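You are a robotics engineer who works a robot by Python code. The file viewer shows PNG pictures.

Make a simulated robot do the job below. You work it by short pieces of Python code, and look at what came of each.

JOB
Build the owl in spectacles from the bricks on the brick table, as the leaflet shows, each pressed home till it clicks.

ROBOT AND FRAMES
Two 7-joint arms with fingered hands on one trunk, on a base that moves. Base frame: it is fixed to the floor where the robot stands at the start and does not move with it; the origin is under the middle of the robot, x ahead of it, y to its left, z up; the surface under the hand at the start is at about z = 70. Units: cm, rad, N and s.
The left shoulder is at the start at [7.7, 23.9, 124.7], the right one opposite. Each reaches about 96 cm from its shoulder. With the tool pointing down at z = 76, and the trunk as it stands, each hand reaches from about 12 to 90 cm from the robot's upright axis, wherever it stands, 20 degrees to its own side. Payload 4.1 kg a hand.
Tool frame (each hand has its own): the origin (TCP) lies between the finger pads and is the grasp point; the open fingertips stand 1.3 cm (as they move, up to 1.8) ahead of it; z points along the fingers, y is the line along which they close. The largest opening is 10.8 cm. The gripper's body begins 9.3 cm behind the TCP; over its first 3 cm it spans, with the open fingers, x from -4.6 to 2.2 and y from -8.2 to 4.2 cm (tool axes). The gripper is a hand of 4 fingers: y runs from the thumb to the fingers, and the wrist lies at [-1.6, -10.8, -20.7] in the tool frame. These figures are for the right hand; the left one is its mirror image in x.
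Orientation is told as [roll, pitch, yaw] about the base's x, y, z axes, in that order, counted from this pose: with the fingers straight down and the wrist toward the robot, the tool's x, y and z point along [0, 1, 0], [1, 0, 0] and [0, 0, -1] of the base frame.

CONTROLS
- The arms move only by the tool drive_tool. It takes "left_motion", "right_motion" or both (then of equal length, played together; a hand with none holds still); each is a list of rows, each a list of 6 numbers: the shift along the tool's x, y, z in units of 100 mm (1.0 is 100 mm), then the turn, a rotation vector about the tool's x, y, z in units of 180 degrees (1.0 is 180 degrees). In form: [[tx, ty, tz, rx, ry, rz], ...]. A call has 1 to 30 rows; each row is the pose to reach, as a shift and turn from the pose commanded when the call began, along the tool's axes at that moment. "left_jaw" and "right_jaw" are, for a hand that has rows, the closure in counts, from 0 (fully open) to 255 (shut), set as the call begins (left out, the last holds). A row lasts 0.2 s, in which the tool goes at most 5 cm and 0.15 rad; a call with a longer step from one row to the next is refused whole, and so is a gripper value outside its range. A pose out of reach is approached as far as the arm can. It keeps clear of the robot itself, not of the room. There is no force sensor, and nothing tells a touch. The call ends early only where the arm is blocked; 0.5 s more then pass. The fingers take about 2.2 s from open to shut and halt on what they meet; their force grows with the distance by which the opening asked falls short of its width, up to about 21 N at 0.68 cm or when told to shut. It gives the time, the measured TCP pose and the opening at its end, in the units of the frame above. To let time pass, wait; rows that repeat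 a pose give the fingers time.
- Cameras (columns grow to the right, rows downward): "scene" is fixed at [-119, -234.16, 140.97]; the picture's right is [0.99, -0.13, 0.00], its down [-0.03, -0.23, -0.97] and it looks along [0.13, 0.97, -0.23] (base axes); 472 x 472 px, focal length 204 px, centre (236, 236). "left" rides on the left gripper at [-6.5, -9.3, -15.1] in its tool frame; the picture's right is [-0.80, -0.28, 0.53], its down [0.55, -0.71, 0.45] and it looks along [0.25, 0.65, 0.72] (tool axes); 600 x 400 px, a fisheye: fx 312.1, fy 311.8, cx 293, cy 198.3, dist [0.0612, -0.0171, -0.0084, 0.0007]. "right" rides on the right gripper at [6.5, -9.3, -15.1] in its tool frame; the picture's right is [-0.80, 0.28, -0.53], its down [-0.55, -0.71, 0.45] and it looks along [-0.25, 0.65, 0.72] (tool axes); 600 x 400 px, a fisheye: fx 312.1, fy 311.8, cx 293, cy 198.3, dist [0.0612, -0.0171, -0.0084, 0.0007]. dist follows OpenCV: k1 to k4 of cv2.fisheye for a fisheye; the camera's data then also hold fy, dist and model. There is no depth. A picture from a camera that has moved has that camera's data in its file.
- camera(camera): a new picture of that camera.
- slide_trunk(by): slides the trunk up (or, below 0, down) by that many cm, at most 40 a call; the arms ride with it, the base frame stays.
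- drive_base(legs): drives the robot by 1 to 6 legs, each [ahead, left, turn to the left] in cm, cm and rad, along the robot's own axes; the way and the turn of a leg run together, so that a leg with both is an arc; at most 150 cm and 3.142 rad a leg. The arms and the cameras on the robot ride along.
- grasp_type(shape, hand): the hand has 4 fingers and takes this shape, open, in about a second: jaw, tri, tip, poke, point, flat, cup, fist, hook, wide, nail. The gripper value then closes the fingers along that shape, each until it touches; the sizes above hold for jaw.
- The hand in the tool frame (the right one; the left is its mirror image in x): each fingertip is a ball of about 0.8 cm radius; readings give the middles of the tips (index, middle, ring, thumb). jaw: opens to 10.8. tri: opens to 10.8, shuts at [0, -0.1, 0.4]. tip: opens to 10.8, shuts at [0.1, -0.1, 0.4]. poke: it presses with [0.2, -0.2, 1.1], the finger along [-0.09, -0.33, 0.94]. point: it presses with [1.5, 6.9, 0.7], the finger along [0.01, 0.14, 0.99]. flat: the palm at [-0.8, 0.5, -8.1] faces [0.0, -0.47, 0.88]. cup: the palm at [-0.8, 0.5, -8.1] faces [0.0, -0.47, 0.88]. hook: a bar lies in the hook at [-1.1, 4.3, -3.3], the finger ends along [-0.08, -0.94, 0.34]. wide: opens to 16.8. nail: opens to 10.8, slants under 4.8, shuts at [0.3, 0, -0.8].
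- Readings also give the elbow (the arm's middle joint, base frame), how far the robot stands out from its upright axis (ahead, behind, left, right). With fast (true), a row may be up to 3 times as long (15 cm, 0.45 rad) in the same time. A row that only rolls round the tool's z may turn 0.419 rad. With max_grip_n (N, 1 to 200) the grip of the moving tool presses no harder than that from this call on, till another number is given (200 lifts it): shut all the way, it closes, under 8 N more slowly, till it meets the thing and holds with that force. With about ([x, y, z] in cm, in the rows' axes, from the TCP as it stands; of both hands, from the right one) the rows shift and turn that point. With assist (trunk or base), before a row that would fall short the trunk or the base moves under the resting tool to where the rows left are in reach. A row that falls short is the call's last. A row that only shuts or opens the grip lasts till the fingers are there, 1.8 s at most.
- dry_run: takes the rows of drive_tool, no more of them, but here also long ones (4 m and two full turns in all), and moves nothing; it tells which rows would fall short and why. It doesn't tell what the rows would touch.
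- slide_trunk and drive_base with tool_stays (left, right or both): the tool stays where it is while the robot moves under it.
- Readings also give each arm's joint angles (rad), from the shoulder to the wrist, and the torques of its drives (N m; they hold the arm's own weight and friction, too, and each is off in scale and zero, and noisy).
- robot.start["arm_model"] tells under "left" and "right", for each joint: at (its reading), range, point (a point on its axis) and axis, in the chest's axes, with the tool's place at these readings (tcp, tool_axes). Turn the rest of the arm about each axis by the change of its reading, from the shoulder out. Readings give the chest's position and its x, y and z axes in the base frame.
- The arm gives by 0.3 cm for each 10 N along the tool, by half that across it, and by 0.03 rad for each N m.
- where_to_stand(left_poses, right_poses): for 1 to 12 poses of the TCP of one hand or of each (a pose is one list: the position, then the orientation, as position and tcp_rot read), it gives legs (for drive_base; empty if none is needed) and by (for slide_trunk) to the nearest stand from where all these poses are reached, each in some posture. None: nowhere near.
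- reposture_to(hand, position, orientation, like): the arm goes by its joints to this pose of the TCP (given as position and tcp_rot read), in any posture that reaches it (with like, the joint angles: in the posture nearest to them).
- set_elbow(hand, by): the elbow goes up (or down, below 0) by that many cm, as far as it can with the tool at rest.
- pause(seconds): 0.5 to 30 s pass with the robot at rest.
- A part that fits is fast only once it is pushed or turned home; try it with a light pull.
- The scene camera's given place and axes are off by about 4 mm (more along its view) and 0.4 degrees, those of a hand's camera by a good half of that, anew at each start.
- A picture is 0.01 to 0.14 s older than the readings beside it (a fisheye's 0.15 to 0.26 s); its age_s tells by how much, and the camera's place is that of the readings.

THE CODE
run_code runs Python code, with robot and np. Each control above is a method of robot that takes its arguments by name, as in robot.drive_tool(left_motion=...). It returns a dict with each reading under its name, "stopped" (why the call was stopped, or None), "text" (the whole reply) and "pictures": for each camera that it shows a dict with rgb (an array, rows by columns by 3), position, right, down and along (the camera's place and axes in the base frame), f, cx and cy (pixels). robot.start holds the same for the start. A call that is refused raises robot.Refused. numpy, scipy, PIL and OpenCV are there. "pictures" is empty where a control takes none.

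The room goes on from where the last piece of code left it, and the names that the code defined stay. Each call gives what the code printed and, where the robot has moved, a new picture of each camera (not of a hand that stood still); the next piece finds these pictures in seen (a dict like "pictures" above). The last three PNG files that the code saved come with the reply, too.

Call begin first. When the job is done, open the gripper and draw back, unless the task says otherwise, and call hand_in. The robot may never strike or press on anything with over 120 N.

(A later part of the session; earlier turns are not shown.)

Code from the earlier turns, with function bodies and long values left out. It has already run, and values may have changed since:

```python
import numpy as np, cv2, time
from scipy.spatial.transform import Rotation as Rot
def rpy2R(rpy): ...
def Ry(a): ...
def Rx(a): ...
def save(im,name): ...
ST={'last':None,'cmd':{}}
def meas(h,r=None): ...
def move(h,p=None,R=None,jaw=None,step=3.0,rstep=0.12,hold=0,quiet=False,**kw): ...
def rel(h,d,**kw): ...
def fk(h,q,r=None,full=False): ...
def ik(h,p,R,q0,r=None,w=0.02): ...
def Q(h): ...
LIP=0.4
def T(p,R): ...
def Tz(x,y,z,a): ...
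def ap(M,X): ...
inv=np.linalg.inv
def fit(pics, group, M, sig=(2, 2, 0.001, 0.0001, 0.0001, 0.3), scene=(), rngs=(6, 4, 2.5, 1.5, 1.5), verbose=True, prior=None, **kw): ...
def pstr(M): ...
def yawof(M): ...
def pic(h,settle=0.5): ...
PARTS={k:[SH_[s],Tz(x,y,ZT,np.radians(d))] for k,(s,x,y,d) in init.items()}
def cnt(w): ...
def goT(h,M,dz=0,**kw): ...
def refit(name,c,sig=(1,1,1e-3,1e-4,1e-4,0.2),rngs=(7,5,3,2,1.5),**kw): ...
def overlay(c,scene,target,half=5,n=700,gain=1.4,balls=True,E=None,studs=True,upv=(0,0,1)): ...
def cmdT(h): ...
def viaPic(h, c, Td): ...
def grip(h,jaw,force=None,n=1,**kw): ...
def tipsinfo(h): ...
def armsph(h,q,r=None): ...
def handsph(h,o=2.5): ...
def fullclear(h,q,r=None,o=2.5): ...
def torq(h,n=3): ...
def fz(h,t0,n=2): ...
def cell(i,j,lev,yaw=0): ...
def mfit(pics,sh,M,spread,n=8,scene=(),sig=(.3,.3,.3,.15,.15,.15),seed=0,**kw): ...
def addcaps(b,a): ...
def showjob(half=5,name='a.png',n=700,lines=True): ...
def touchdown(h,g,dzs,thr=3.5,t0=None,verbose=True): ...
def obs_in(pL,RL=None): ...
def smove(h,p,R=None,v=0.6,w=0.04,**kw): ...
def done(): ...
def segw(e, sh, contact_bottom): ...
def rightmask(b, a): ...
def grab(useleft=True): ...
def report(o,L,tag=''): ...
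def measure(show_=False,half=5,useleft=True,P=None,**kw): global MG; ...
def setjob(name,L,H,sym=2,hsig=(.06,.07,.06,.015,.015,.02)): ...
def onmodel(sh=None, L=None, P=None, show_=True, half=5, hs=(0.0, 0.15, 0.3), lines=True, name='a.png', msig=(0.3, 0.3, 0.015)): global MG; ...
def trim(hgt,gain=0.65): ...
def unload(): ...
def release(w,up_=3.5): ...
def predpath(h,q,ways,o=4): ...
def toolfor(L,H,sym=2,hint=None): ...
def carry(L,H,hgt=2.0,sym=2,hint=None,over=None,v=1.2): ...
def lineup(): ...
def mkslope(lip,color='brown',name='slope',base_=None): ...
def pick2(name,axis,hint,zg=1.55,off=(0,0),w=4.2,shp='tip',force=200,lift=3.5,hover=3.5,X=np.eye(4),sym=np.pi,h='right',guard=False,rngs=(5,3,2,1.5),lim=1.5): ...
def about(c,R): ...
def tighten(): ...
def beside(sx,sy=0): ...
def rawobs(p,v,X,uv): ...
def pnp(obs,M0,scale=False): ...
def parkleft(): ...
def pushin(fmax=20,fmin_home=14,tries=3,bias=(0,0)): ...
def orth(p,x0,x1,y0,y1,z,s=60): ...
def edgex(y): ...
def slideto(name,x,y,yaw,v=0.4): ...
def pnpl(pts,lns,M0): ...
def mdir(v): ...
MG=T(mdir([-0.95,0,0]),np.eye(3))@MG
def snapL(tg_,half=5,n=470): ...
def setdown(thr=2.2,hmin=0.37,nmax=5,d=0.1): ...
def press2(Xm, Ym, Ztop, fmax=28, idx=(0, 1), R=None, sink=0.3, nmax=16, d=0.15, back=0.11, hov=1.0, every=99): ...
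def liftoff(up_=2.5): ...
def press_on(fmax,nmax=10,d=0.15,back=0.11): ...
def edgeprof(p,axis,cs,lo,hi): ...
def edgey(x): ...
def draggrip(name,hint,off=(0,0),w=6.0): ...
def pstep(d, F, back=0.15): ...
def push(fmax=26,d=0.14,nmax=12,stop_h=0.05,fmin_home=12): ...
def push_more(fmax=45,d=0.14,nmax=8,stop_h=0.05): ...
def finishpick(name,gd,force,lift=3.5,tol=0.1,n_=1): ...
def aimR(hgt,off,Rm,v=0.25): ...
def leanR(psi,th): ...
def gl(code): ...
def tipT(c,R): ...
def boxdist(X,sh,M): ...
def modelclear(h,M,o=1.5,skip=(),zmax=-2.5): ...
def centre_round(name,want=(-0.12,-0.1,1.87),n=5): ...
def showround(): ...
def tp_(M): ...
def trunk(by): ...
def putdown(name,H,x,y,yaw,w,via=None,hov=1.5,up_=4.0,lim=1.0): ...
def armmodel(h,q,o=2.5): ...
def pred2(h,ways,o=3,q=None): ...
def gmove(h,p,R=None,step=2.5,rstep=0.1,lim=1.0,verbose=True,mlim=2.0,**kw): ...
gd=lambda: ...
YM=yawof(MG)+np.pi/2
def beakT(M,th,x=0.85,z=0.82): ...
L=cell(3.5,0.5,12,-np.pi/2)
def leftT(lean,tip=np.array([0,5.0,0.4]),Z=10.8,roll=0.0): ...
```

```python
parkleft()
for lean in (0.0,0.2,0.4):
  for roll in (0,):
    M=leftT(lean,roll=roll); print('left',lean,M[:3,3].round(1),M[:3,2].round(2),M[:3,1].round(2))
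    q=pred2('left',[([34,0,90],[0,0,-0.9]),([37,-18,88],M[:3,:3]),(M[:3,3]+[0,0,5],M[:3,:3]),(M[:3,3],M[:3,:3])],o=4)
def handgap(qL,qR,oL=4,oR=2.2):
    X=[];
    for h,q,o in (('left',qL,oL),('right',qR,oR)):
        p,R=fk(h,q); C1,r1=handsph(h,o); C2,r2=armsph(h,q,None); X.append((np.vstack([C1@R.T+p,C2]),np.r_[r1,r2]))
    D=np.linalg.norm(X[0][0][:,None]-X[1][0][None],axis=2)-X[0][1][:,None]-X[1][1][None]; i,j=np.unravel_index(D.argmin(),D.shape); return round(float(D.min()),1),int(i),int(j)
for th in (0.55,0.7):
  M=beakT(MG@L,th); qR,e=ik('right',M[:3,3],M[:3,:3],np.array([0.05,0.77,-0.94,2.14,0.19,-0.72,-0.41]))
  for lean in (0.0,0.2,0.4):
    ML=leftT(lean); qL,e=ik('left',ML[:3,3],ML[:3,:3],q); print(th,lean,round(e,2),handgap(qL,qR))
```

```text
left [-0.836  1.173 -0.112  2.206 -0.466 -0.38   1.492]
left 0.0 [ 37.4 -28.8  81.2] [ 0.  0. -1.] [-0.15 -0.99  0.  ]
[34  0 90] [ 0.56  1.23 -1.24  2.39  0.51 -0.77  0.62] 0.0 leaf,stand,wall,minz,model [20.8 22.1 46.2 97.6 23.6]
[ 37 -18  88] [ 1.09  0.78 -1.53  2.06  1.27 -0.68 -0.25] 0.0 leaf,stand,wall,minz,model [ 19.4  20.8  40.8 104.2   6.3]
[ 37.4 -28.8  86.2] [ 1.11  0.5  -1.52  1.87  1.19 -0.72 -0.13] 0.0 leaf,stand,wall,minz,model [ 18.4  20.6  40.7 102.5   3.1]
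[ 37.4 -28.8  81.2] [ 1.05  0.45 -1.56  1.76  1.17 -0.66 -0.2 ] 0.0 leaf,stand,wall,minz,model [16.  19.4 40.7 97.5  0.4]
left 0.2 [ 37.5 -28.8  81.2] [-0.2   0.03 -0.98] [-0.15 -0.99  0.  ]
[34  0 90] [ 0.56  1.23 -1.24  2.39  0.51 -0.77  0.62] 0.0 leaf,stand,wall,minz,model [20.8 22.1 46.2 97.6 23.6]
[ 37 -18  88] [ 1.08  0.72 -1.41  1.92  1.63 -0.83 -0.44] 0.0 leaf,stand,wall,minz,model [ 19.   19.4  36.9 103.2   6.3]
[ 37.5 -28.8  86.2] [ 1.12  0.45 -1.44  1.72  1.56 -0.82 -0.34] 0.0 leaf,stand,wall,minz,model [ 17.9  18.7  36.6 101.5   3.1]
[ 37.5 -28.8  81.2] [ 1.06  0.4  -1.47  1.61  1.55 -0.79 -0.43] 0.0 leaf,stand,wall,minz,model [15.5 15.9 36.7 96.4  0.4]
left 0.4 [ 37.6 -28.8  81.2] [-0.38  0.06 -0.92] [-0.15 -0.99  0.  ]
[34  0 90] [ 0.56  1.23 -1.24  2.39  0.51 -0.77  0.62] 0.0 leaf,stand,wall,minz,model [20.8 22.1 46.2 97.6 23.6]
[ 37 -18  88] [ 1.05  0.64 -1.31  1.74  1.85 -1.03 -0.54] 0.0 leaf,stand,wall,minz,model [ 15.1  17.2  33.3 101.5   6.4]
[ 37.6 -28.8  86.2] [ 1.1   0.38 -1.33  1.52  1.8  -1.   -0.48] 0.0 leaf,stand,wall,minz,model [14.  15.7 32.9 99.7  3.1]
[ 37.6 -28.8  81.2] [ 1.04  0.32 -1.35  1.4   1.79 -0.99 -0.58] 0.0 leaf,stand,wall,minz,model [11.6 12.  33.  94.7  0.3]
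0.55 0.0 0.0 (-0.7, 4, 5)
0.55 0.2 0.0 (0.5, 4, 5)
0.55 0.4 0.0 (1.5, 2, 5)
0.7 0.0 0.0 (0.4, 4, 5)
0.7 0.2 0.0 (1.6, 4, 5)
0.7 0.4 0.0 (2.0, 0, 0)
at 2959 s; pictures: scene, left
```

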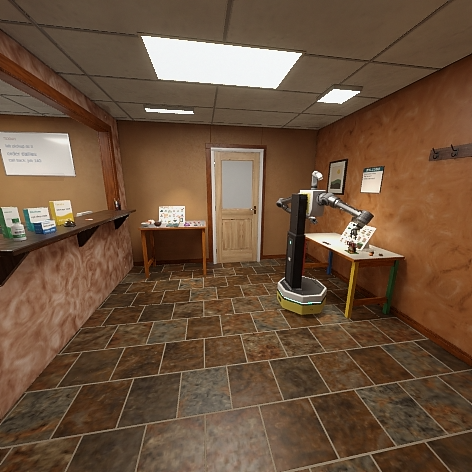

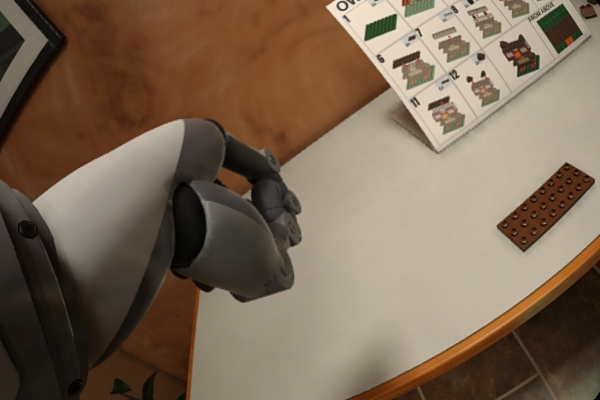

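```python
TH=0.68
grip('right',cnt(4.2),force=200,n=2)
g=beakT(PARTS['beak'][1],TH)
gmove('right',[42,-47,88]); gmove('right',[49,-49,85],g[:3,:3]); gmove('right',g[:3,3]+[0,0,3.5],g[:3,:3])
a=pic('right'); refit('beak',a,rngs=(6,4,3,2,1.5)); tipsinfo('right')
save(overlay(a,[tuple(PARTS['beak'])],PARTS['beak'][1][:3,3]+[0,0,1],4,700,gain=1.5),'a.png')
```

```text
right [ 41.99 -46.87  87.94] [ 0.623  1.237 -0.983  2.     1.637 -0.799 -0.738] [ 19.2  25.4  40.1 104.1   6. ]
right [ 48.94 -49.08  84.88] [ 0.194  1.011 -0.771  1.986  0.394 -0.524 -0.365] [14.7 22.9 36.2 95.4  8.9]
right [ 50.92 -46.42  74.24] [ 0.209  0.785 -0.834  1.665  0.312 -0.38  -0.45 ] [ 8.5 21.9 34.3 85.   3.5]
fit [51.841 -46.983 70.000 | 0.0 -0.0 161.81] n 118 med 0.15 sd [0.018 0.012 0.001 0.    0.    0.016]
w 4.21 [[0.0, 2.82, 0.49], [-0.97, -0.41, -5.07], [-2.73, -0.7, -6.05], [-0.2, -3.01, 0.33]]
at 2972 s; pictures: scene, right, a.png
```

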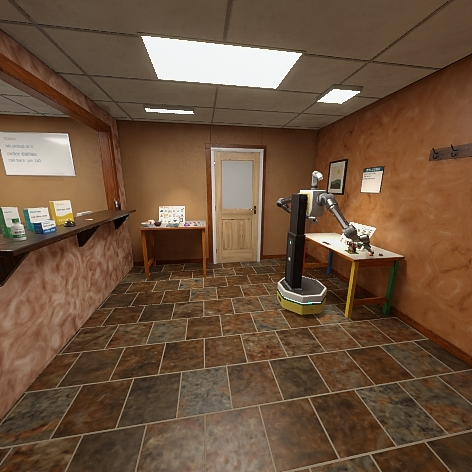

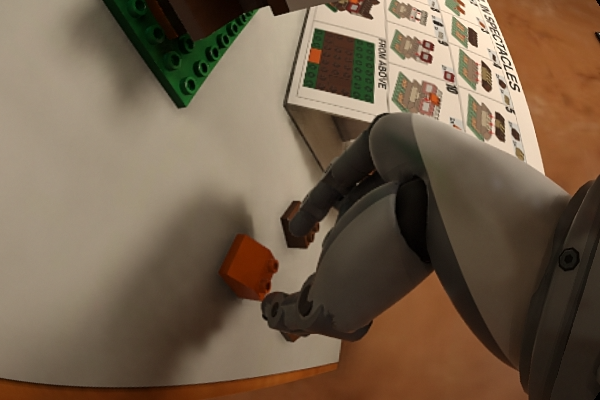

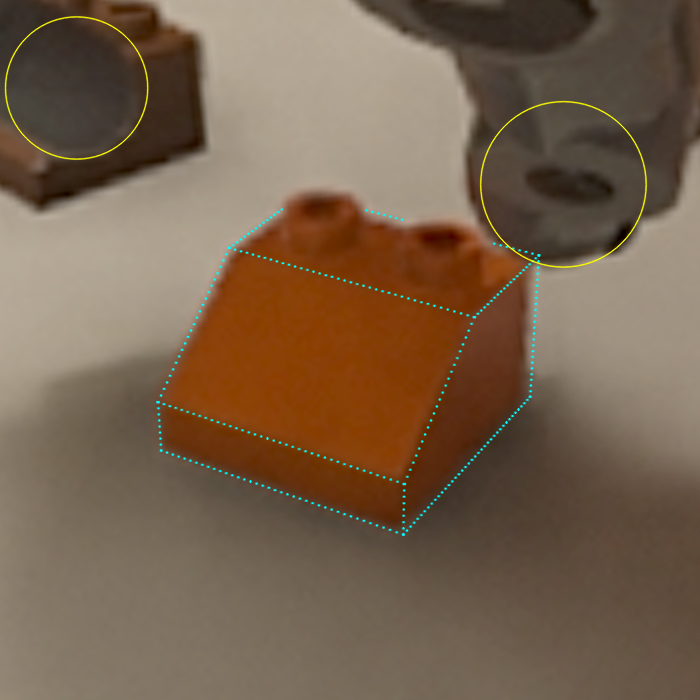

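```python
print('LIP',LIP)
sB=PARTS['beak'][0]
def ballsin(a,M): return ap(inv(M)@a['T'],np.array(ST['last']['right_fingertips'])[[0,3]]).round(2).tolist()
g=viaPic('right',a,beakT(PARTS['beak'][1],TH))
smove('right',g[:3,3]+[0,0,0.5],g[:3,:3],v=0.5)
dz,t0=touchdown('right',g,np.arange(0.3,-0.5,-0.08),thr=2.0); goT('right',g,dz+0.03,quiet=True)
a=pic('right')
M=mfit([a],sB,PARTS['beak'][1],spread=(.1,.1,.05,0.002,0.002,.02),n=6,sig=(.5,.5,.15,.006,.006,.05)); print(ballsin(a,M)); print(fz('right',t0,1))
save(overlay(a,[(sB,M)],M[:3,3]+[0,0,1],4,800,gain=1.7),'a.png')
```

```text
LIP 0.4
touch 0.30:71.65/-0.4 0.22:71.66/0.1 0.14:71.49/0.2 0.06:71.39/0.4 -0.02:71.32/0.4 -0.10:71.23/1.8 -0.18:71.22/2.8
fit [51.950 -47.026 69.969 | -0.0 -0.1 162.12] n 44 med 0.08 sd [0.254 0.095 0.125 0.006 0.006 0.026]
[[0.76, -2.83, 0.79], [0.77, 2.92, 1.1]]
[-0.87477776  0.29271661  1.95915631]
at 2983 s; pictures: scene, right, a.png
```

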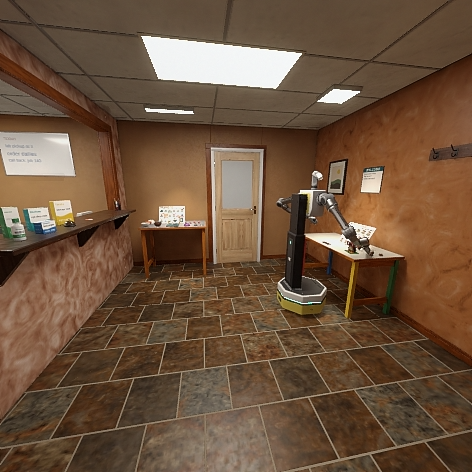

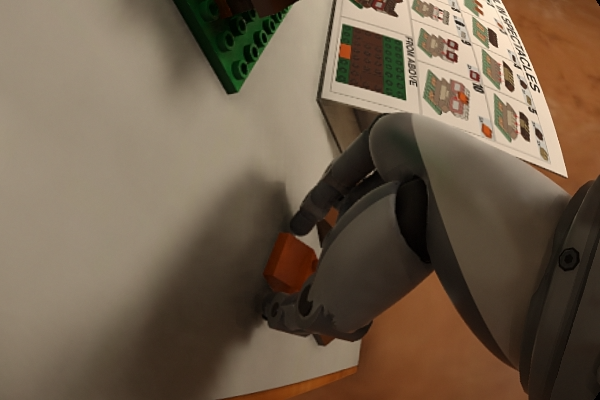

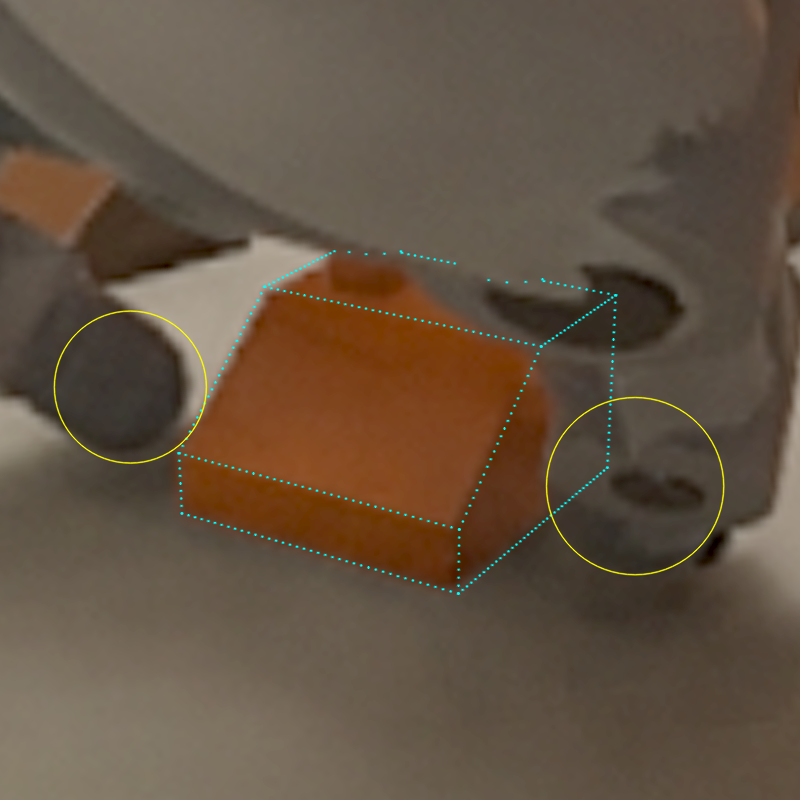

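```python
print(sB.V.round(2).tolist())
PARTS['beak'][1]=Tz(M[0,3],M[1,3],70,yawof(M)); Mb=M.copy()
c=ap(Mb,[0.76,-2.83,0.79]); Rr=Rot.from_rotvec(Mb[:3,0]*np.radians(-2.0)).as_matrix()
D=about(c,Rr); print((ap(inv(Mb)@D@Mb,np.array([[0.77,2.92,1.1]]))).round(2))
g=D@cmdT('right'); smove('right',g[:3,3]+[0,0,0.04],g[:3,:3],v=0.3)
grip('right',cnt(3.5),force=3,n=3); tipsinfo('right')
a=pic('right')
M=mfit([a],sB,Mb,spread=(.05,.05,.02,0.002,0.002,.01),n=4,sig=(.15,.15,.04,.004,.004,.03)); print(ballsin(a,M)); print(fz('right',t0,1))
save(overlay(a,[(sB,M)],M[:3,3]+[0,0,1],4,800,gain=1.7),'a.png')
```

```text
[[-1.58, -1.58, 0.0], [1.58, -1.58, 0.0], [1.58, -1.58, 0.66], [0.05, -1.58, 1.92], [-1.58, -1.58, 1.92], [-1.58, 1.58, 0.0], [1.58, 1.58, 0.0], [1.58, 1.58, 0.66], [0.05, 1.58, 1.92], [-1.58, 1.58, 1.92]]
[[0.77 2.93 0.9 ]]
w 3.5 [[-0.03, 2.48, 0.41], [-0.95, -0.52, -5.17], [-2.73, -0.82, -6.03], [-0.18, -2.47, 0.31]]
fit [52.108 -47.062 69.989 | 0.0 -0.1 163.63] n 52 med 0.12 sd [0.076 0.03  0.034 0.004 0.004 0.019]
[[0.96, -2.47, 1.08], [0.96, 2.59, 1.13]]
[-0.63028412  1.3383609   3.6890929 ]
at 2987 s; pictures: scene, right, a.png
```

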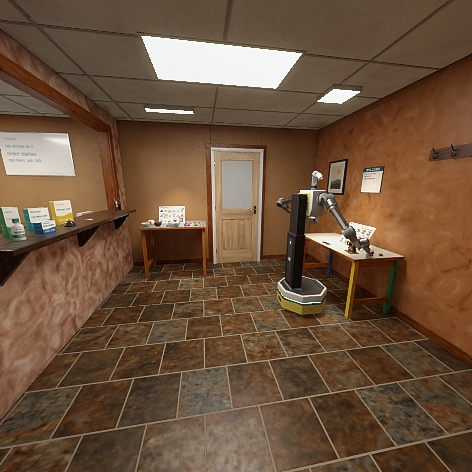

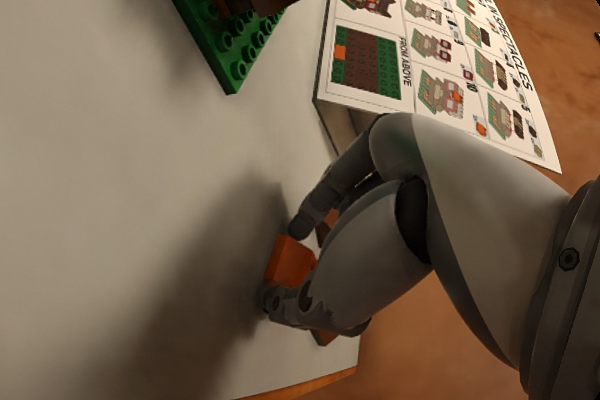

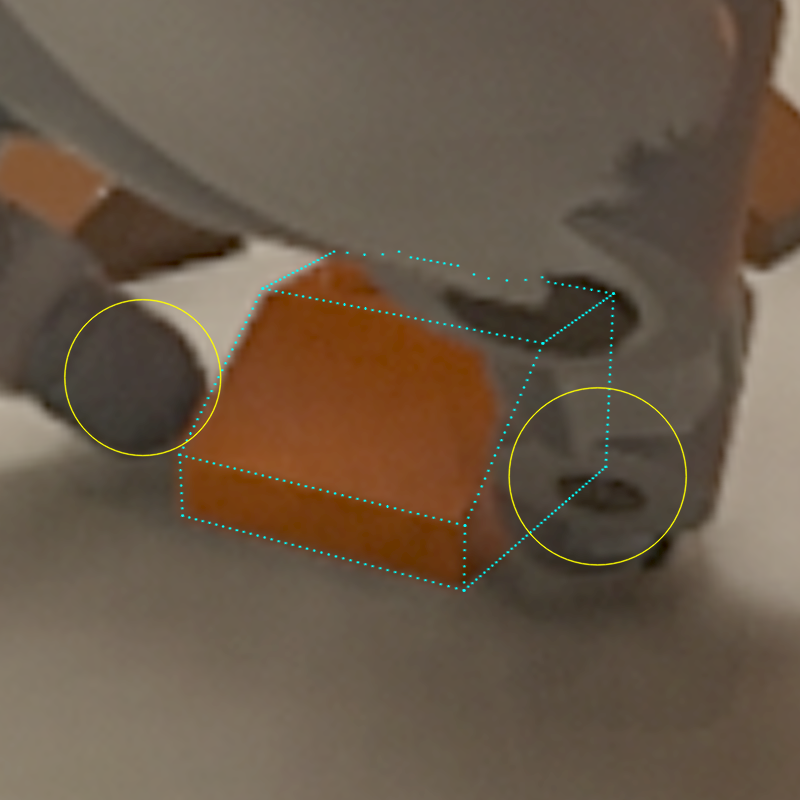

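```python
rel('right',Mb[:3,0]*(-0.14)+[0,0,0.05],quiet=True)
a=pic('right'); M=mfit([a],sB,M,spread=(.05,.05,.02,0.002,0.002,.01),n=3,sig=(.15,.15,.04,.004,.004,.03)); print(ballsin(a,M),fz('right',t0,1).round(1))
grip('right',255,force=3,n=3); tipsinfo('right')
a=pic('right'); M=mfit([a],sB,M,spread=(.05,.05,.02,0.002,0.002,.01),n=3,sig=(.15,.15,.04,.01,.01,.03)); print(ballsin(a,M),fz('right',t0,1).round(1))
grip('right',255,force=7,n=3); tipsinfo('right')
a=pic('right'); M=mfit([a],sB,M,spread=(.05,.05,.02,0.002,0.002,.01),n=3,sig=(.15,.15,.04,.01,.01,.03)); print(ballsin(a,M),fz('right',t0,1).round(1))
H=inv(a['T'])@M; im1=overlay(a,[(sB,M)],M[:3,3]+[0,0,1],3.5,700,gain=1.7)
smove('right',ST['cmd']['right'][0]+[0,0,0.8],v=0.3)
a=pic('right'); M=mfit([a],sB,a['T']@H,spread=(.05,.05,.02,0.02,0.02,.01),n=4,sig=(.1,.1,.1,.05,.05,.03)); print(ballsin(a,M)); tipsinfo('right')
save(np.hstack([im1,overlay(a,[(sB,M)],M[:3,3]+[0,0,1],3.5,700,gain=1.7)]),'a.png')
```

```text
fit [52.080 -47.114 69.980 | 0.0 -0.0 164.25] n 42 med 0.09 sd [0.077 0.03  0.035 0.004 0.004 0.02 ]
[[0.82, -2.46, 1.03], [0.88, 2.59, 1.09]] [-0.7  0.8  3.1]
w 2.81 [[-0.02, 2.17, 0.41], [-0.88, -0.36, -5.67], [-2.74, -0.71, -6.49], [-0.15, -2.32, 0.32]]
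fit [52.041 -47.144 69.969 | -0.1 0.1 163.80] n 49 med 0.10 sd [0.079 0.031 0.035 0.009 0.009 0.021]
[[0.79, -2.19, 0.98], [0.9, 2.3, 1.01]] [-1.3 -0.5  4.1]
w 2.63 [[0.12, 2.09, 0.4], [-0.89, -0.19, -6.35], [-2.68, -0.37, -6.98], [-0.02, -2.17, 0.32]]
fit [51.984 -47.149 69.958 | -0.0 0.0 165.34] n 56 med 0.11 sd [0.076 0.032 0.035 0.009 0.009 0.021]
[[0.79, -2.16, 0.91], [0.99, 2.09, 0.94]] [-1.  -0.3  3.8]
fit [52.117 -47.177 70.671 | -0.6 -1.5 164.71] n 57 med 0.14 sd [0.087 0.042 0.056 0.024 0.031 0.027]
[[0.73, -2.15, 0.87], [0.91, 2.21, 0.94]]
w 2.63 [[0.03, 2.16, 0.53], [-0.88, -0.41, -5.84], [-2.71, -0.56, -6.65], [-0.11, -2.2, 0.43]]
at 2995 s; pictures: scene, right, a.png
```

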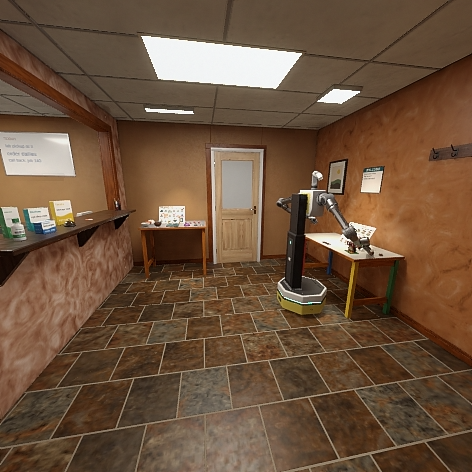

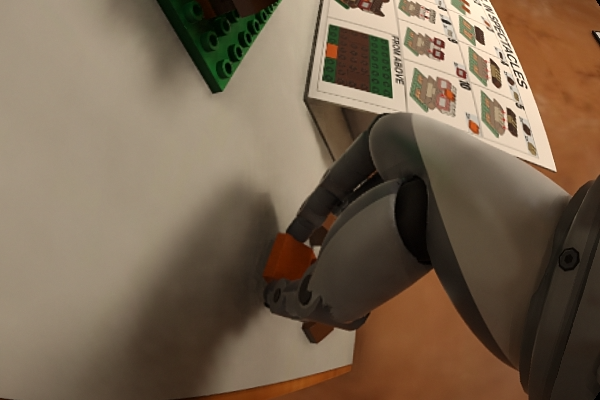

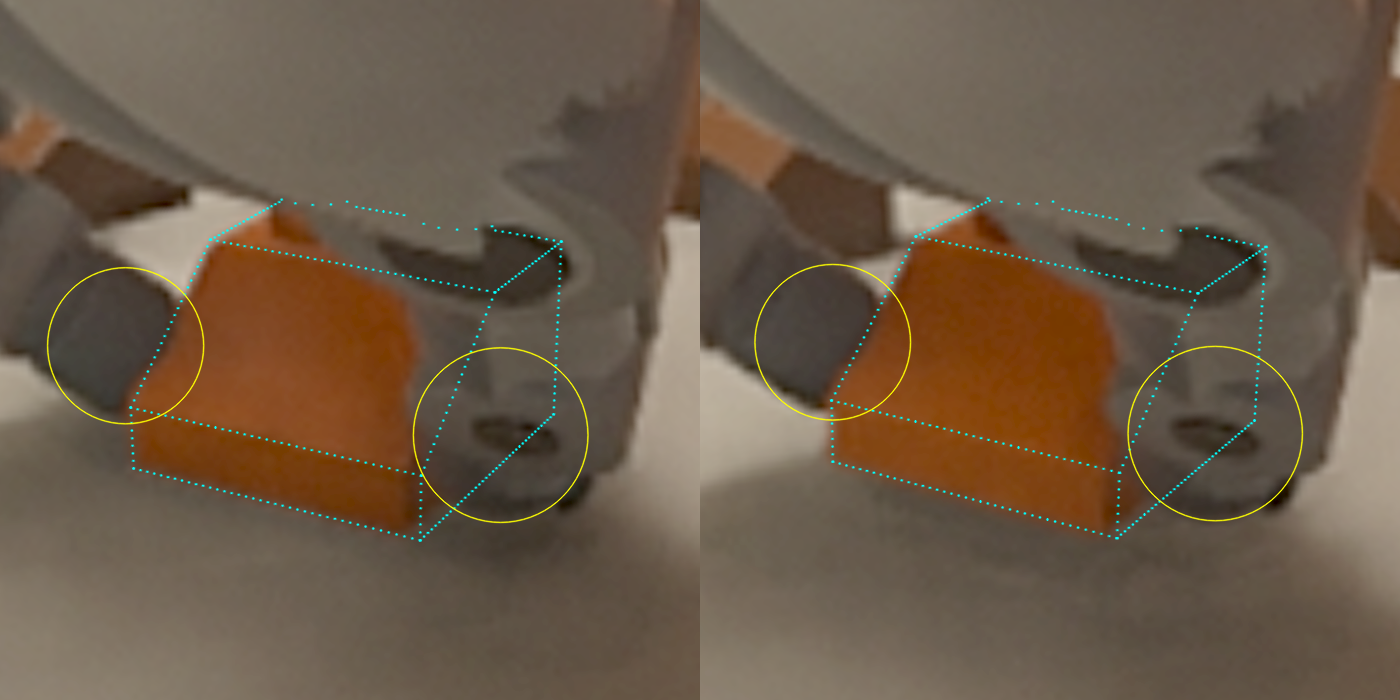

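```python
grip('right',255,force=13,n=3); tipsinfo('right')
a=pic('right'); M=mfit([a],sB,M,spread=(.05,.05,.02,0.02,0.02,.01),n=4,sig=(.1,.1,.1,.05,.05,.03)); print(ballsin(a,M)); H=inv(a['T'])@M
c=ap(M,[0.85,0,0.9]); D=about(c,Rot.from_rotvec(M[:3,1]*np.radians(-14)).as_matrix()); print(ap(D@M,np.array([[-1.58,0,0],[1.58,0,0]])).round(2))
g=T([0,0,0.3],np.eye(3))@D@cmdT('right'); smove('right',g[:3,3],g[:3,:3],v=0.3,w=0.04)
t0=torq('right',3); ims=[]
for i in range(9):
    rel('right',[0,0,-0.09],quiet=True,tol=3); F=fz('right',t0,2); a=pic('right',0)
    M=fit(a,sB,a['T']@H,sig=(.05,.05,.05,.1,.1,.02),rngs=(5,3,2,1.5),verbose=False); Hn=inv(a['T'])@M
    print(F.round(1),'z',meas('right')[0][2],'rear z',ap(M,[-1.58,0,0])[2].round(2),'in-hand rot',np.degrees(Rot.from_matrix((inv(H)@Hn)[:3,:3]).as_rotvec()).round(1))
    if i in (0,): ims.append(overlay(a,[(sB,M)],ap(a['T']@H,[0,0,1]),3.5,600,gain=1.7))
    if F[2]>6: break
ims.append(overlay(a,[(sB,a['T']@H)],ap(a['T']@H,[0,0,1]),3.5,600,gain=1.7)); save(np.hstack(ims),'a.png')
```

```text
w 2.41 [[0.04, 2.03, 0.39], [-0.86, -0.24, -6.35], [-2.75, -0.41, -6.93], [-0.11, -2.2, 0.43]]
fit [52.202 -47.140 70.605 | -0.4 -2.2 162.96] n 53 med 0.13 sd [0.086 0.04  0.053 0.022 0.027 0.023]
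[[0.98, -1.93, 1.03], [0.99, 2.33, 1.02]]
[[ 53.41 -47.51  70.  ]
 [ 50.51 -46.62  70.88]]
[-0.5 -0.1  0.7] z 72.14 rear z 70.09 in-hand rot [ 2.1  0.1 -0.1]
[-0.2 -0.   0.1] z 72.22 rear z 70.12 in-hand rot [ 2.2  0.8 -0.4]
[ 0.3 -0.  -0.1] z 72.02 rear z 70.0 in-hand rot [ 2.1  0.3 -0.1]
[-0.1  0.  -0.1] z 72.05 rear z 69.99 in-hand rot [ 0.2 -0.5 -0.4]
[ 0.   0.1 -0. ] z 72.02 rear z 69.99 in-hand rot [1.  0.1 0.3]
[-0.6  0.1  1. ] z 71.84 rear z 69.82 in-hand rot [1.4 0.6 0. ]
[ 1.2  0.3 -0.8] z 71.77 rear z 69.76 in-hand rot [ 1.7  0.5 -0.1]
[-0.   0.2  0.7] z 71.61 rear z 69.69 in-hand rot [ 1.9  2.  -0.6]
[-0.1  0.2  0.9] z 71.52 rear z 69.5 in-hand rot [ 1.1  1.9 -0. ]
at 3015 s; pictures: scene, right, a.png
```

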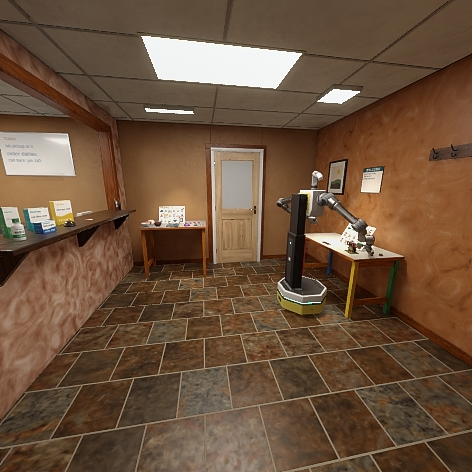

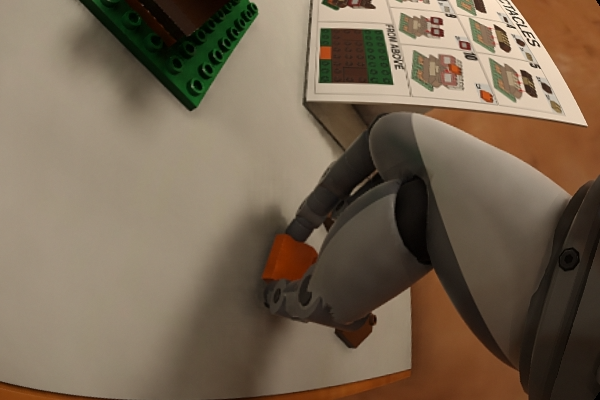

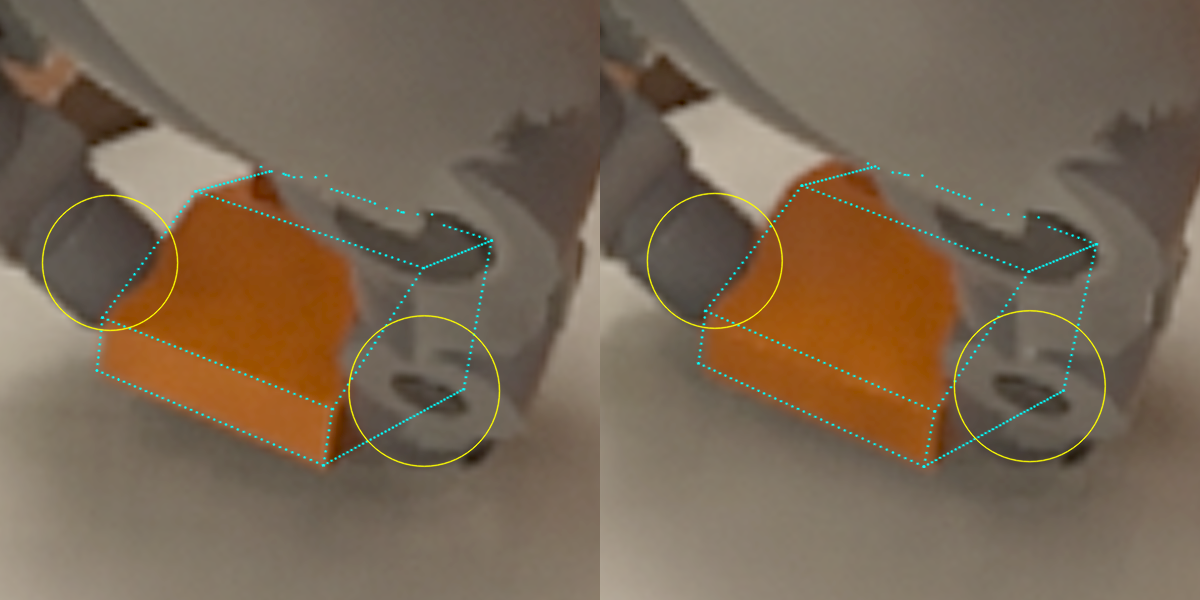

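```python
smove('right',ST['cmd']['right'][0]+[0,0,1.5],v=0.5)
a=pic('right'); M0=a['T']@H; M0=about(ap(M0,[0.9,0,0.95]),Rot.from_rotvec(M0[:3,1]*np.radians(11)).as_matrix())@M0
M=mfit([a],sB,M0,spread=(.05,.05,.05,0.04,0.04,.02),n=8,sig=(.1,.1,.1,.1,.1,.03)); H=inv(a['T'])@M; print(ballsin(a,M))
save(overlay(a,[(sB,M)],M[:3,3]+[0,0,1],3.5,600,gain=1.7),'b.png')
gmove('right',[50,-48,88]); gmove('right',[36,-16,88],mlim=3); 
a=putdown('beak',H,37,-14,np.radians(172),4.2,up_=3.5)
```

```text
fit [52.046 -46.996 71.375 | 1.4 -14.1 163.43] n 61 med 0.14 sd [0.072 0.044 0.065 0.018 0.025 0.012]
[[0.95, -1.96, 1.08], [0.96, 2.36, 1.02]]
right [ 49.92 -47.92  87.94] [ 0.531  1.199 -1.045  2.004  0.806 -0.492 -0.278] [ 14.5  21.6  34.9 101.7  12. ]
right [ 35.82 -15.88  87.9 ] [ 0.438  0.449 -1.206  2.187  0.052 -1.255  0.126] [20.3 23.5 48.3 89.7  9.2]
clear (7.8, 'p38', 1.8)
right [ 35.58 -13.87  87.85] [ 0.415  0.45  -1.314  2.138 -0.195 -1.108  0.031] [20.9 24.1 49.3 89.3 10.8]
touch 0.30:71.55/0.2 0.20:71.33/0.2 0.10:71.31/2.9
fit [36.793 -14.043 70.000 | 0.0 -0.0 171.98] n 104 med 0.22 sd [0.024 0.01  0.001 0.    0.    0.011]
at 3048 s; pictures: scene, right, b.png, a.png
```

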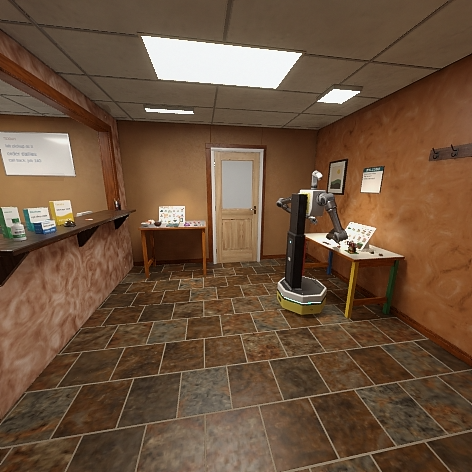

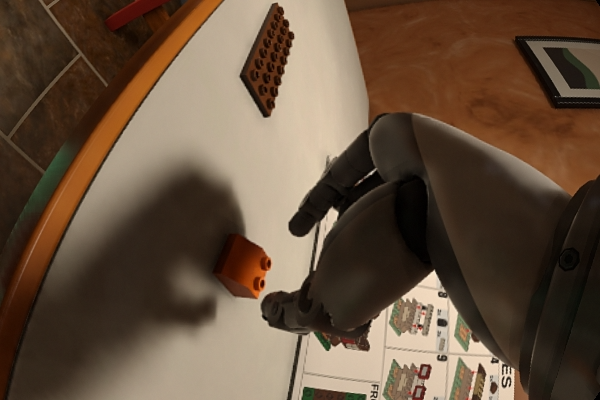

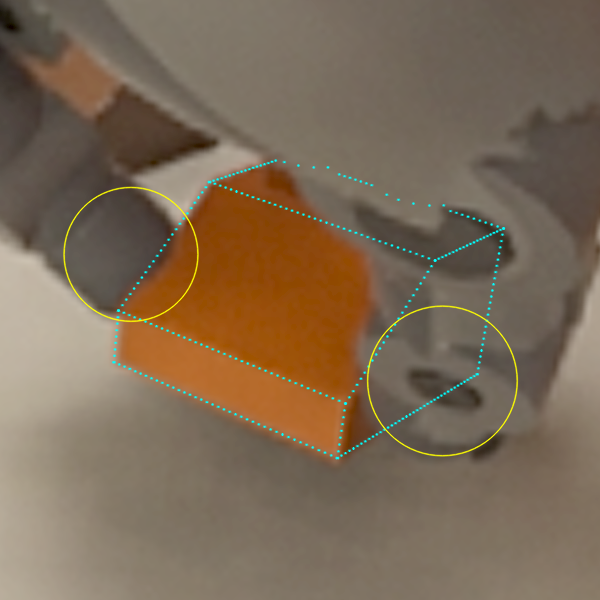

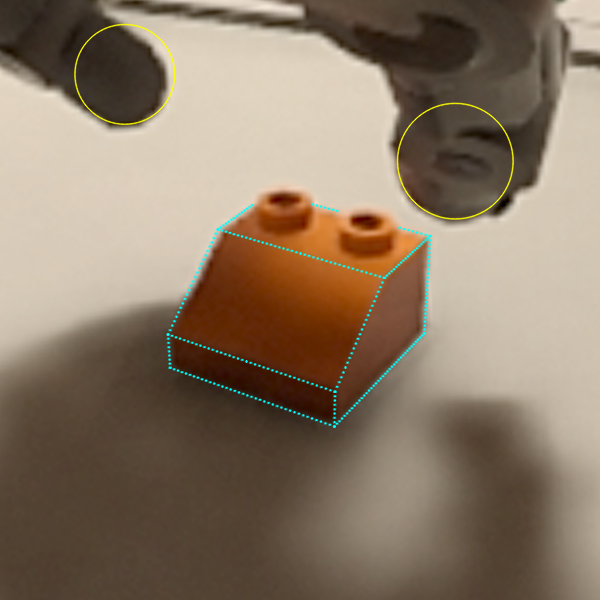

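```python
obs_in([38,1,81])
grip('right',cnt(3.7),force=200,n=2)
a=pic('right'); bL=addcaps(pic('left',0),a); print('left cam',np.round(bL['position'],1))
Mr=fit(a,sB,PARTS['beak'][1],sig=(1,1,1e-3,1e-4,1e-4,0.2),rngs=(5,3,2,1.5)); Ml=fit(bL,sB,Mr,sig=(1,1,1e-3,1e-4,1e-4,0.2),rngs=(7,5,3,2,1.5))
PARTS['beak'][1]=Mr
def beakT2(M,th,x=0.93,z=1.0):
    g=beakT(M,th,x,z); return about(ap(M,[x,0,z]),Rot.from_rotvec(M[:3,0]*np.radians(-2.0)).as_matrix())@g
g=viaPic('right',a,beakT2(Mr,0.62))
smove('right',g[:3,3]+[0,0,2.5],g[:3,:3],v=0.5); smove('right',g[:3,3]+[0,0,0.4],g[:3,:3],v=0.5)
dz,t0=touchdown('right',g,np.arange(0.25,-0.6,-0.07),thr=1.5); goT('right',g,dz+0.05,quiet=True)
a=pic('right'); bL=addcaps(pic('left',0),a)
M=mfit([a],sB,Mr,spread=(.05,.05,.02,0.002,0.002,.01),n=4,sig=(.15,.15,.05,.004,.004,.01)); print(ballsin(a,M),fz('right',t0,1).round(1))
Ml=fit(bL,sB,Ml,sig=(1,1,1e-3,1e-4,1e-4,0.02),rngs=(4,3,2,1.5)); print('left says',ballsin(a,Ml))
save(np.hstack([overlay(a,[(sB,M)],M[:3,3]+[0,0,1],3.5,700,gain=1.7),overlay(bL,[(sB,Ml)],M[:3,3]+[0,0,1],3.5,700,gain=1.7,balls=False)]),'a.png')
```

```text
left [37.98  0.85 81.03] [-0.419 -0.033 -0.042  1.669 -1.016  0.476  0.922] [-15.56, 2.58, 93.07] [15.2 20.4 45.2 76. ]
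left cam [19.1  0.1 83.2]
fit [36.712 -14.021 70.000 | 0.0 -0.0 172.07] n 95 med 0.22 sd [0.024 0.011 0.001 0.    0.    0.011]
fit [36.652 -13.972 70.000 | 0.0 -0.0 171.33] n 92 med 0.24 sd [0.024 0.014 0.001 0.    0.    0.009]
touch 0.25:71.50/0.3 0.18:71.45/0.2 0.11:71.36/0.3 0.04:71.33/3.9
fit [36.787 -14.087 69.993 | -0.0 -0.2 171.73] n 11 med 0.15 sd [0.078 0.051 0.042 0.004 0.004 0.01 ]
[[0.93, -2.65, 1.09], [0.89, 2.65, 1.25]] [-0.4 -0.6  0.5]
fit [36.713 -13.967 70.000 | 0.0 -0.0 172.17] n 42 med 0.17 sd [0.032 0.021 0.001 0.    0.    0.012]
left says [[0.81, -2.55, 1.08], [0.82, 2.75, 1.24]]
at 3063 s; pictures: scene, right, left, a.png
```

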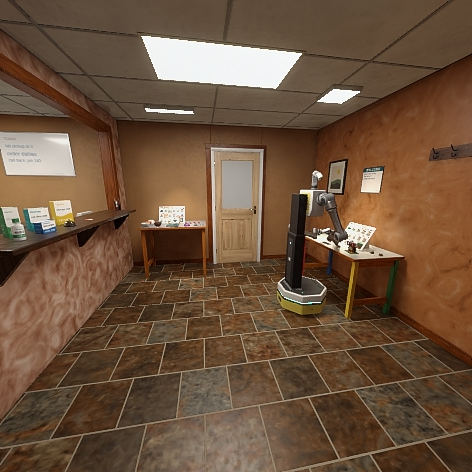

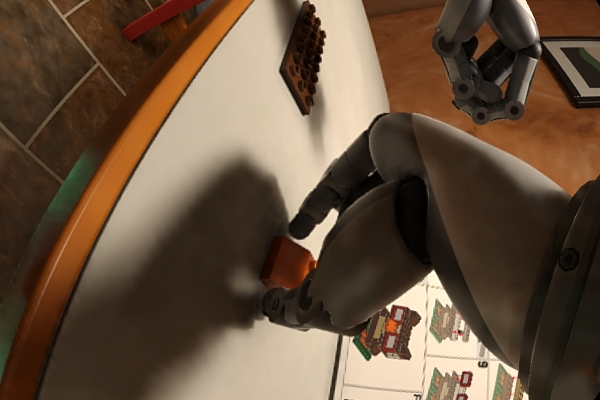

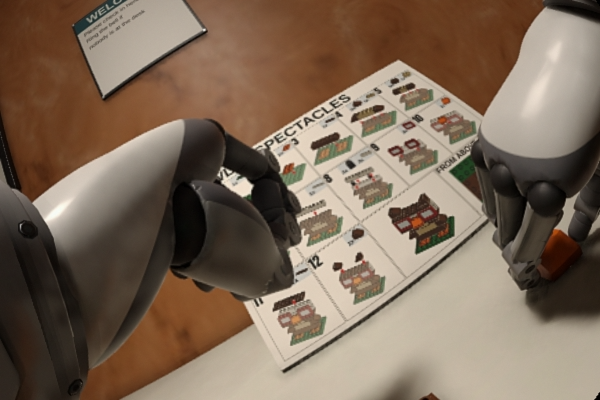

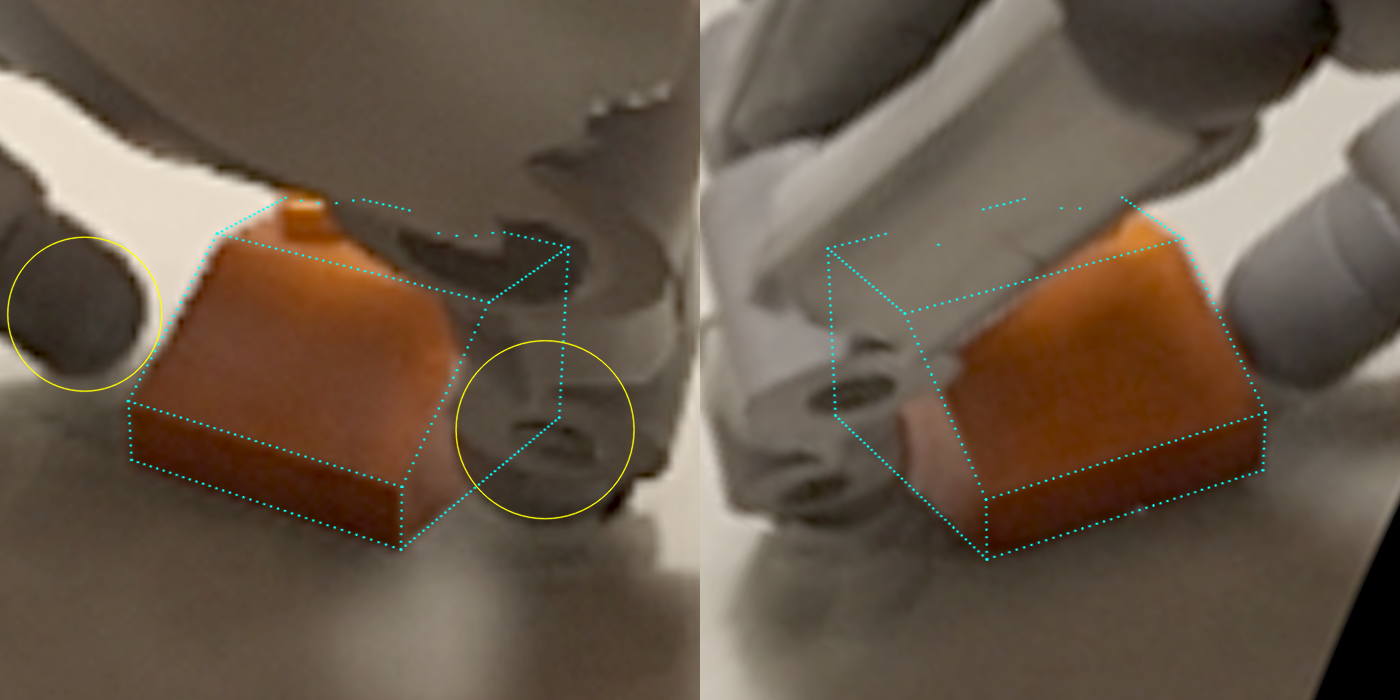

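```python
rel('right',M[:3,0]*(-0.1)+[0,0,-0.04],quiet=True)
grip('right',255,force=3,n=3); grip('right',255,force=7,n=3); tipsinfo('right')
a=pic('right'); M=mfit([a],sB,M,spread=(.05,.05,.02,0.002,0.002,.01),n=4,sig=(.1,.1,.04,.004,.004,.02)); print(ballsin(a,M)); H=inv(a['T'])@M
smove('right',ST['cmd']['right'][0]+[0,0,3.5],v=0.5)
move('left',[36,6,88],quiet=True); 
try: move('left',[30,20,90],[0,-0.4,-0.1],quiet=True); move('left',[25,27,90],[0,-0.3,0.0],quiet=True)
except Exception as e: print(e)
print(Q('left'),meas('left')[0])
a=pic('right'); refit('p38',a,rngs=(6,4,2.5,1.5))
save(overlay(a,[tuple(PARTS['p38']),(sB,a['T']@H)],a['T'][:3,3]+[-2,8,-2],12,900,gain=1.7),'a.png')
```

```text
w 2.67 [[0.02, 2.23, 0.34], [-1.03, -0.21, -6.34], [-2.66, -0.55, -7.16], [-0.09, -2.14, 0.26]]
fit [36.787 -14.087 69.993 | -0.0 -0.2 171.73] n 0 med -1.00 sd [0.1   0.1   0.04  0.004 0.004 0.02 ]
[[1.03, -2.28, 1.23], [0.95, 2.1, 1.19]]
[-0.833  1.236 -0.145  2.182 -0.602 -0.386  1.676] [24.99 27.   90.03]
fit [31.625 4.557 70.000 | -0.0 -0.0 -84.20] n 331 med 0.08 sd [0.007 0.011 0.001 0.    0.    0.002]
at 3073 s; pictures: scene, right, left, a.png
```

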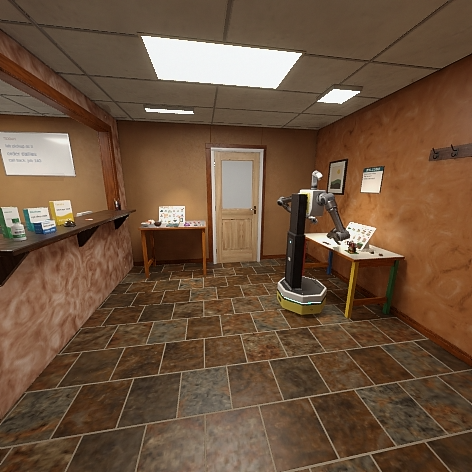

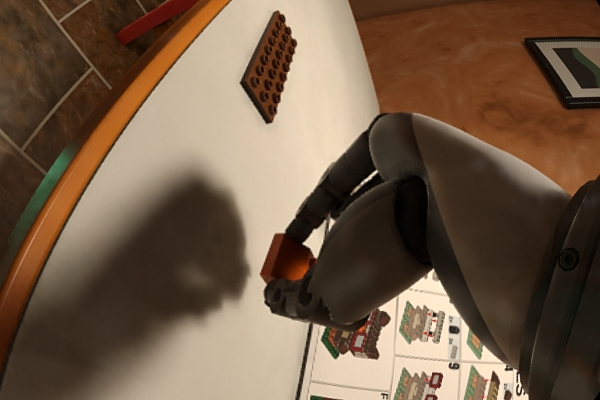

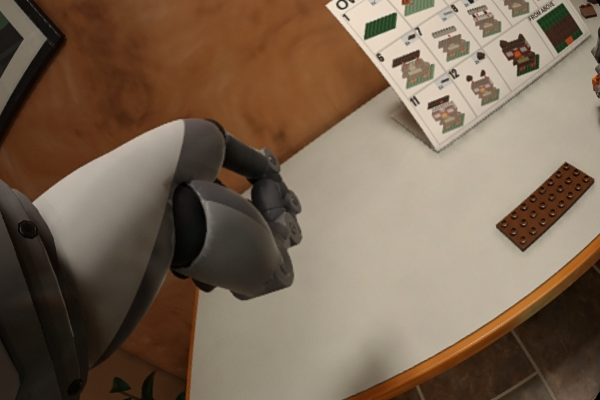

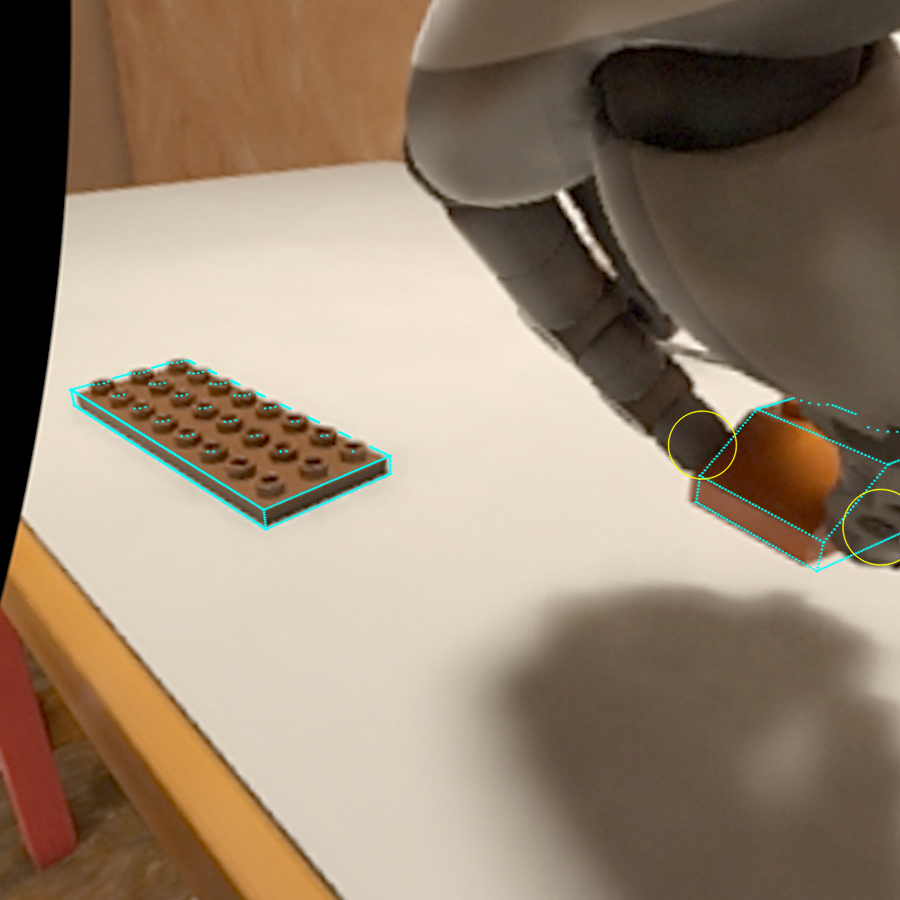

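```python
M=mfit([a],sB,a['T']@H,spread=(.08,.08,.05,0.02,0.02,.02),n=8,sig=(.15,.15,.1,.04,.04,.03)); print(ballsin(a,M)); H=inv(a['T'])@M
Lb=Tz(2.4,-1.5,1.04,-np.pi/2)
g=PARTS['p38'][1]@Lb@inv(H)
pred2('right',[(g[:3,3]+[0,0,2.5],g[:3,:3]),(g[:3,3],g[:3,:3])])
gmove('right',g[:3,3]+[0,0,2.5],g[:3,:3],step=2); smove('right',g[:3,3]+[0,0,1.0],g[:3,:3],v=0.5)
a=pic('right'); sP=PARTS['p38'][0]
Mp=fit(a,sP,PARTS['p38'][1],sig=(.5,.5,.15,.005,.005,.05),rngs=(6,4,2.5,1.5),scene=[(sB,a['T']@H)])
M=fit(a,sB,a['T']@H,sig=(.05,.05,.05,.02,.02,.02),rngs=(3,2,1.5)); print(pstr(inv(Mp)@M))
save(overlay(a,[(sP,Mp),(sB,M)],M[:3,3],5,900,gain=1.7),'a.png')
```

```text
fit [36.767 -13.752 73.269 | 1.4 -0.6 170.82] n 40 med 0.05 sd [0.093 0.059 0.07  0.012 0.031 0.014]
[[0.99, -1.88, 1.15], [0.72, 2.39, 1.06]]
[29.3  1.7 75. ] [ 0.41  0.15 -1.49  1.6  -0.23 -0.71 -0.  ] 0.0 leaf,stand,wall,minz,model [15.8 26.2 50.  83.9 10.8]
[29.3  1.7 72.5] [ 0.37  0.13 -1.48  1.51 -0.27 -0.64  0.01] 0.0 leaf,stand,wall,minz,model [20.5 32.5 55.2 81.4 17.6]
right [29.25  1.78 74.85] [ 0.398  0.147 -1.487  1.599 -0.241 -0.716 -0.007] [21.  32.3 55.4 83.8 17.3]
fit [31.858 4.982 69.866 | 0.0 -0.3 -84.49] n 261 med 0.07 sd [0.041 0.033 0.032 0.003 0.004 0.003]
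fit [30.209 2.079 71.884 | -1.2 -0.9 -174.88] n 59 med 0.14 sd [0.035 0.036 0.032 0.011 0.017 0.013]
[2.740 -1.919 2.006 | -1.4 -0.9 -90.39]
at 3081 s; pictures: scene, right, a.png
```

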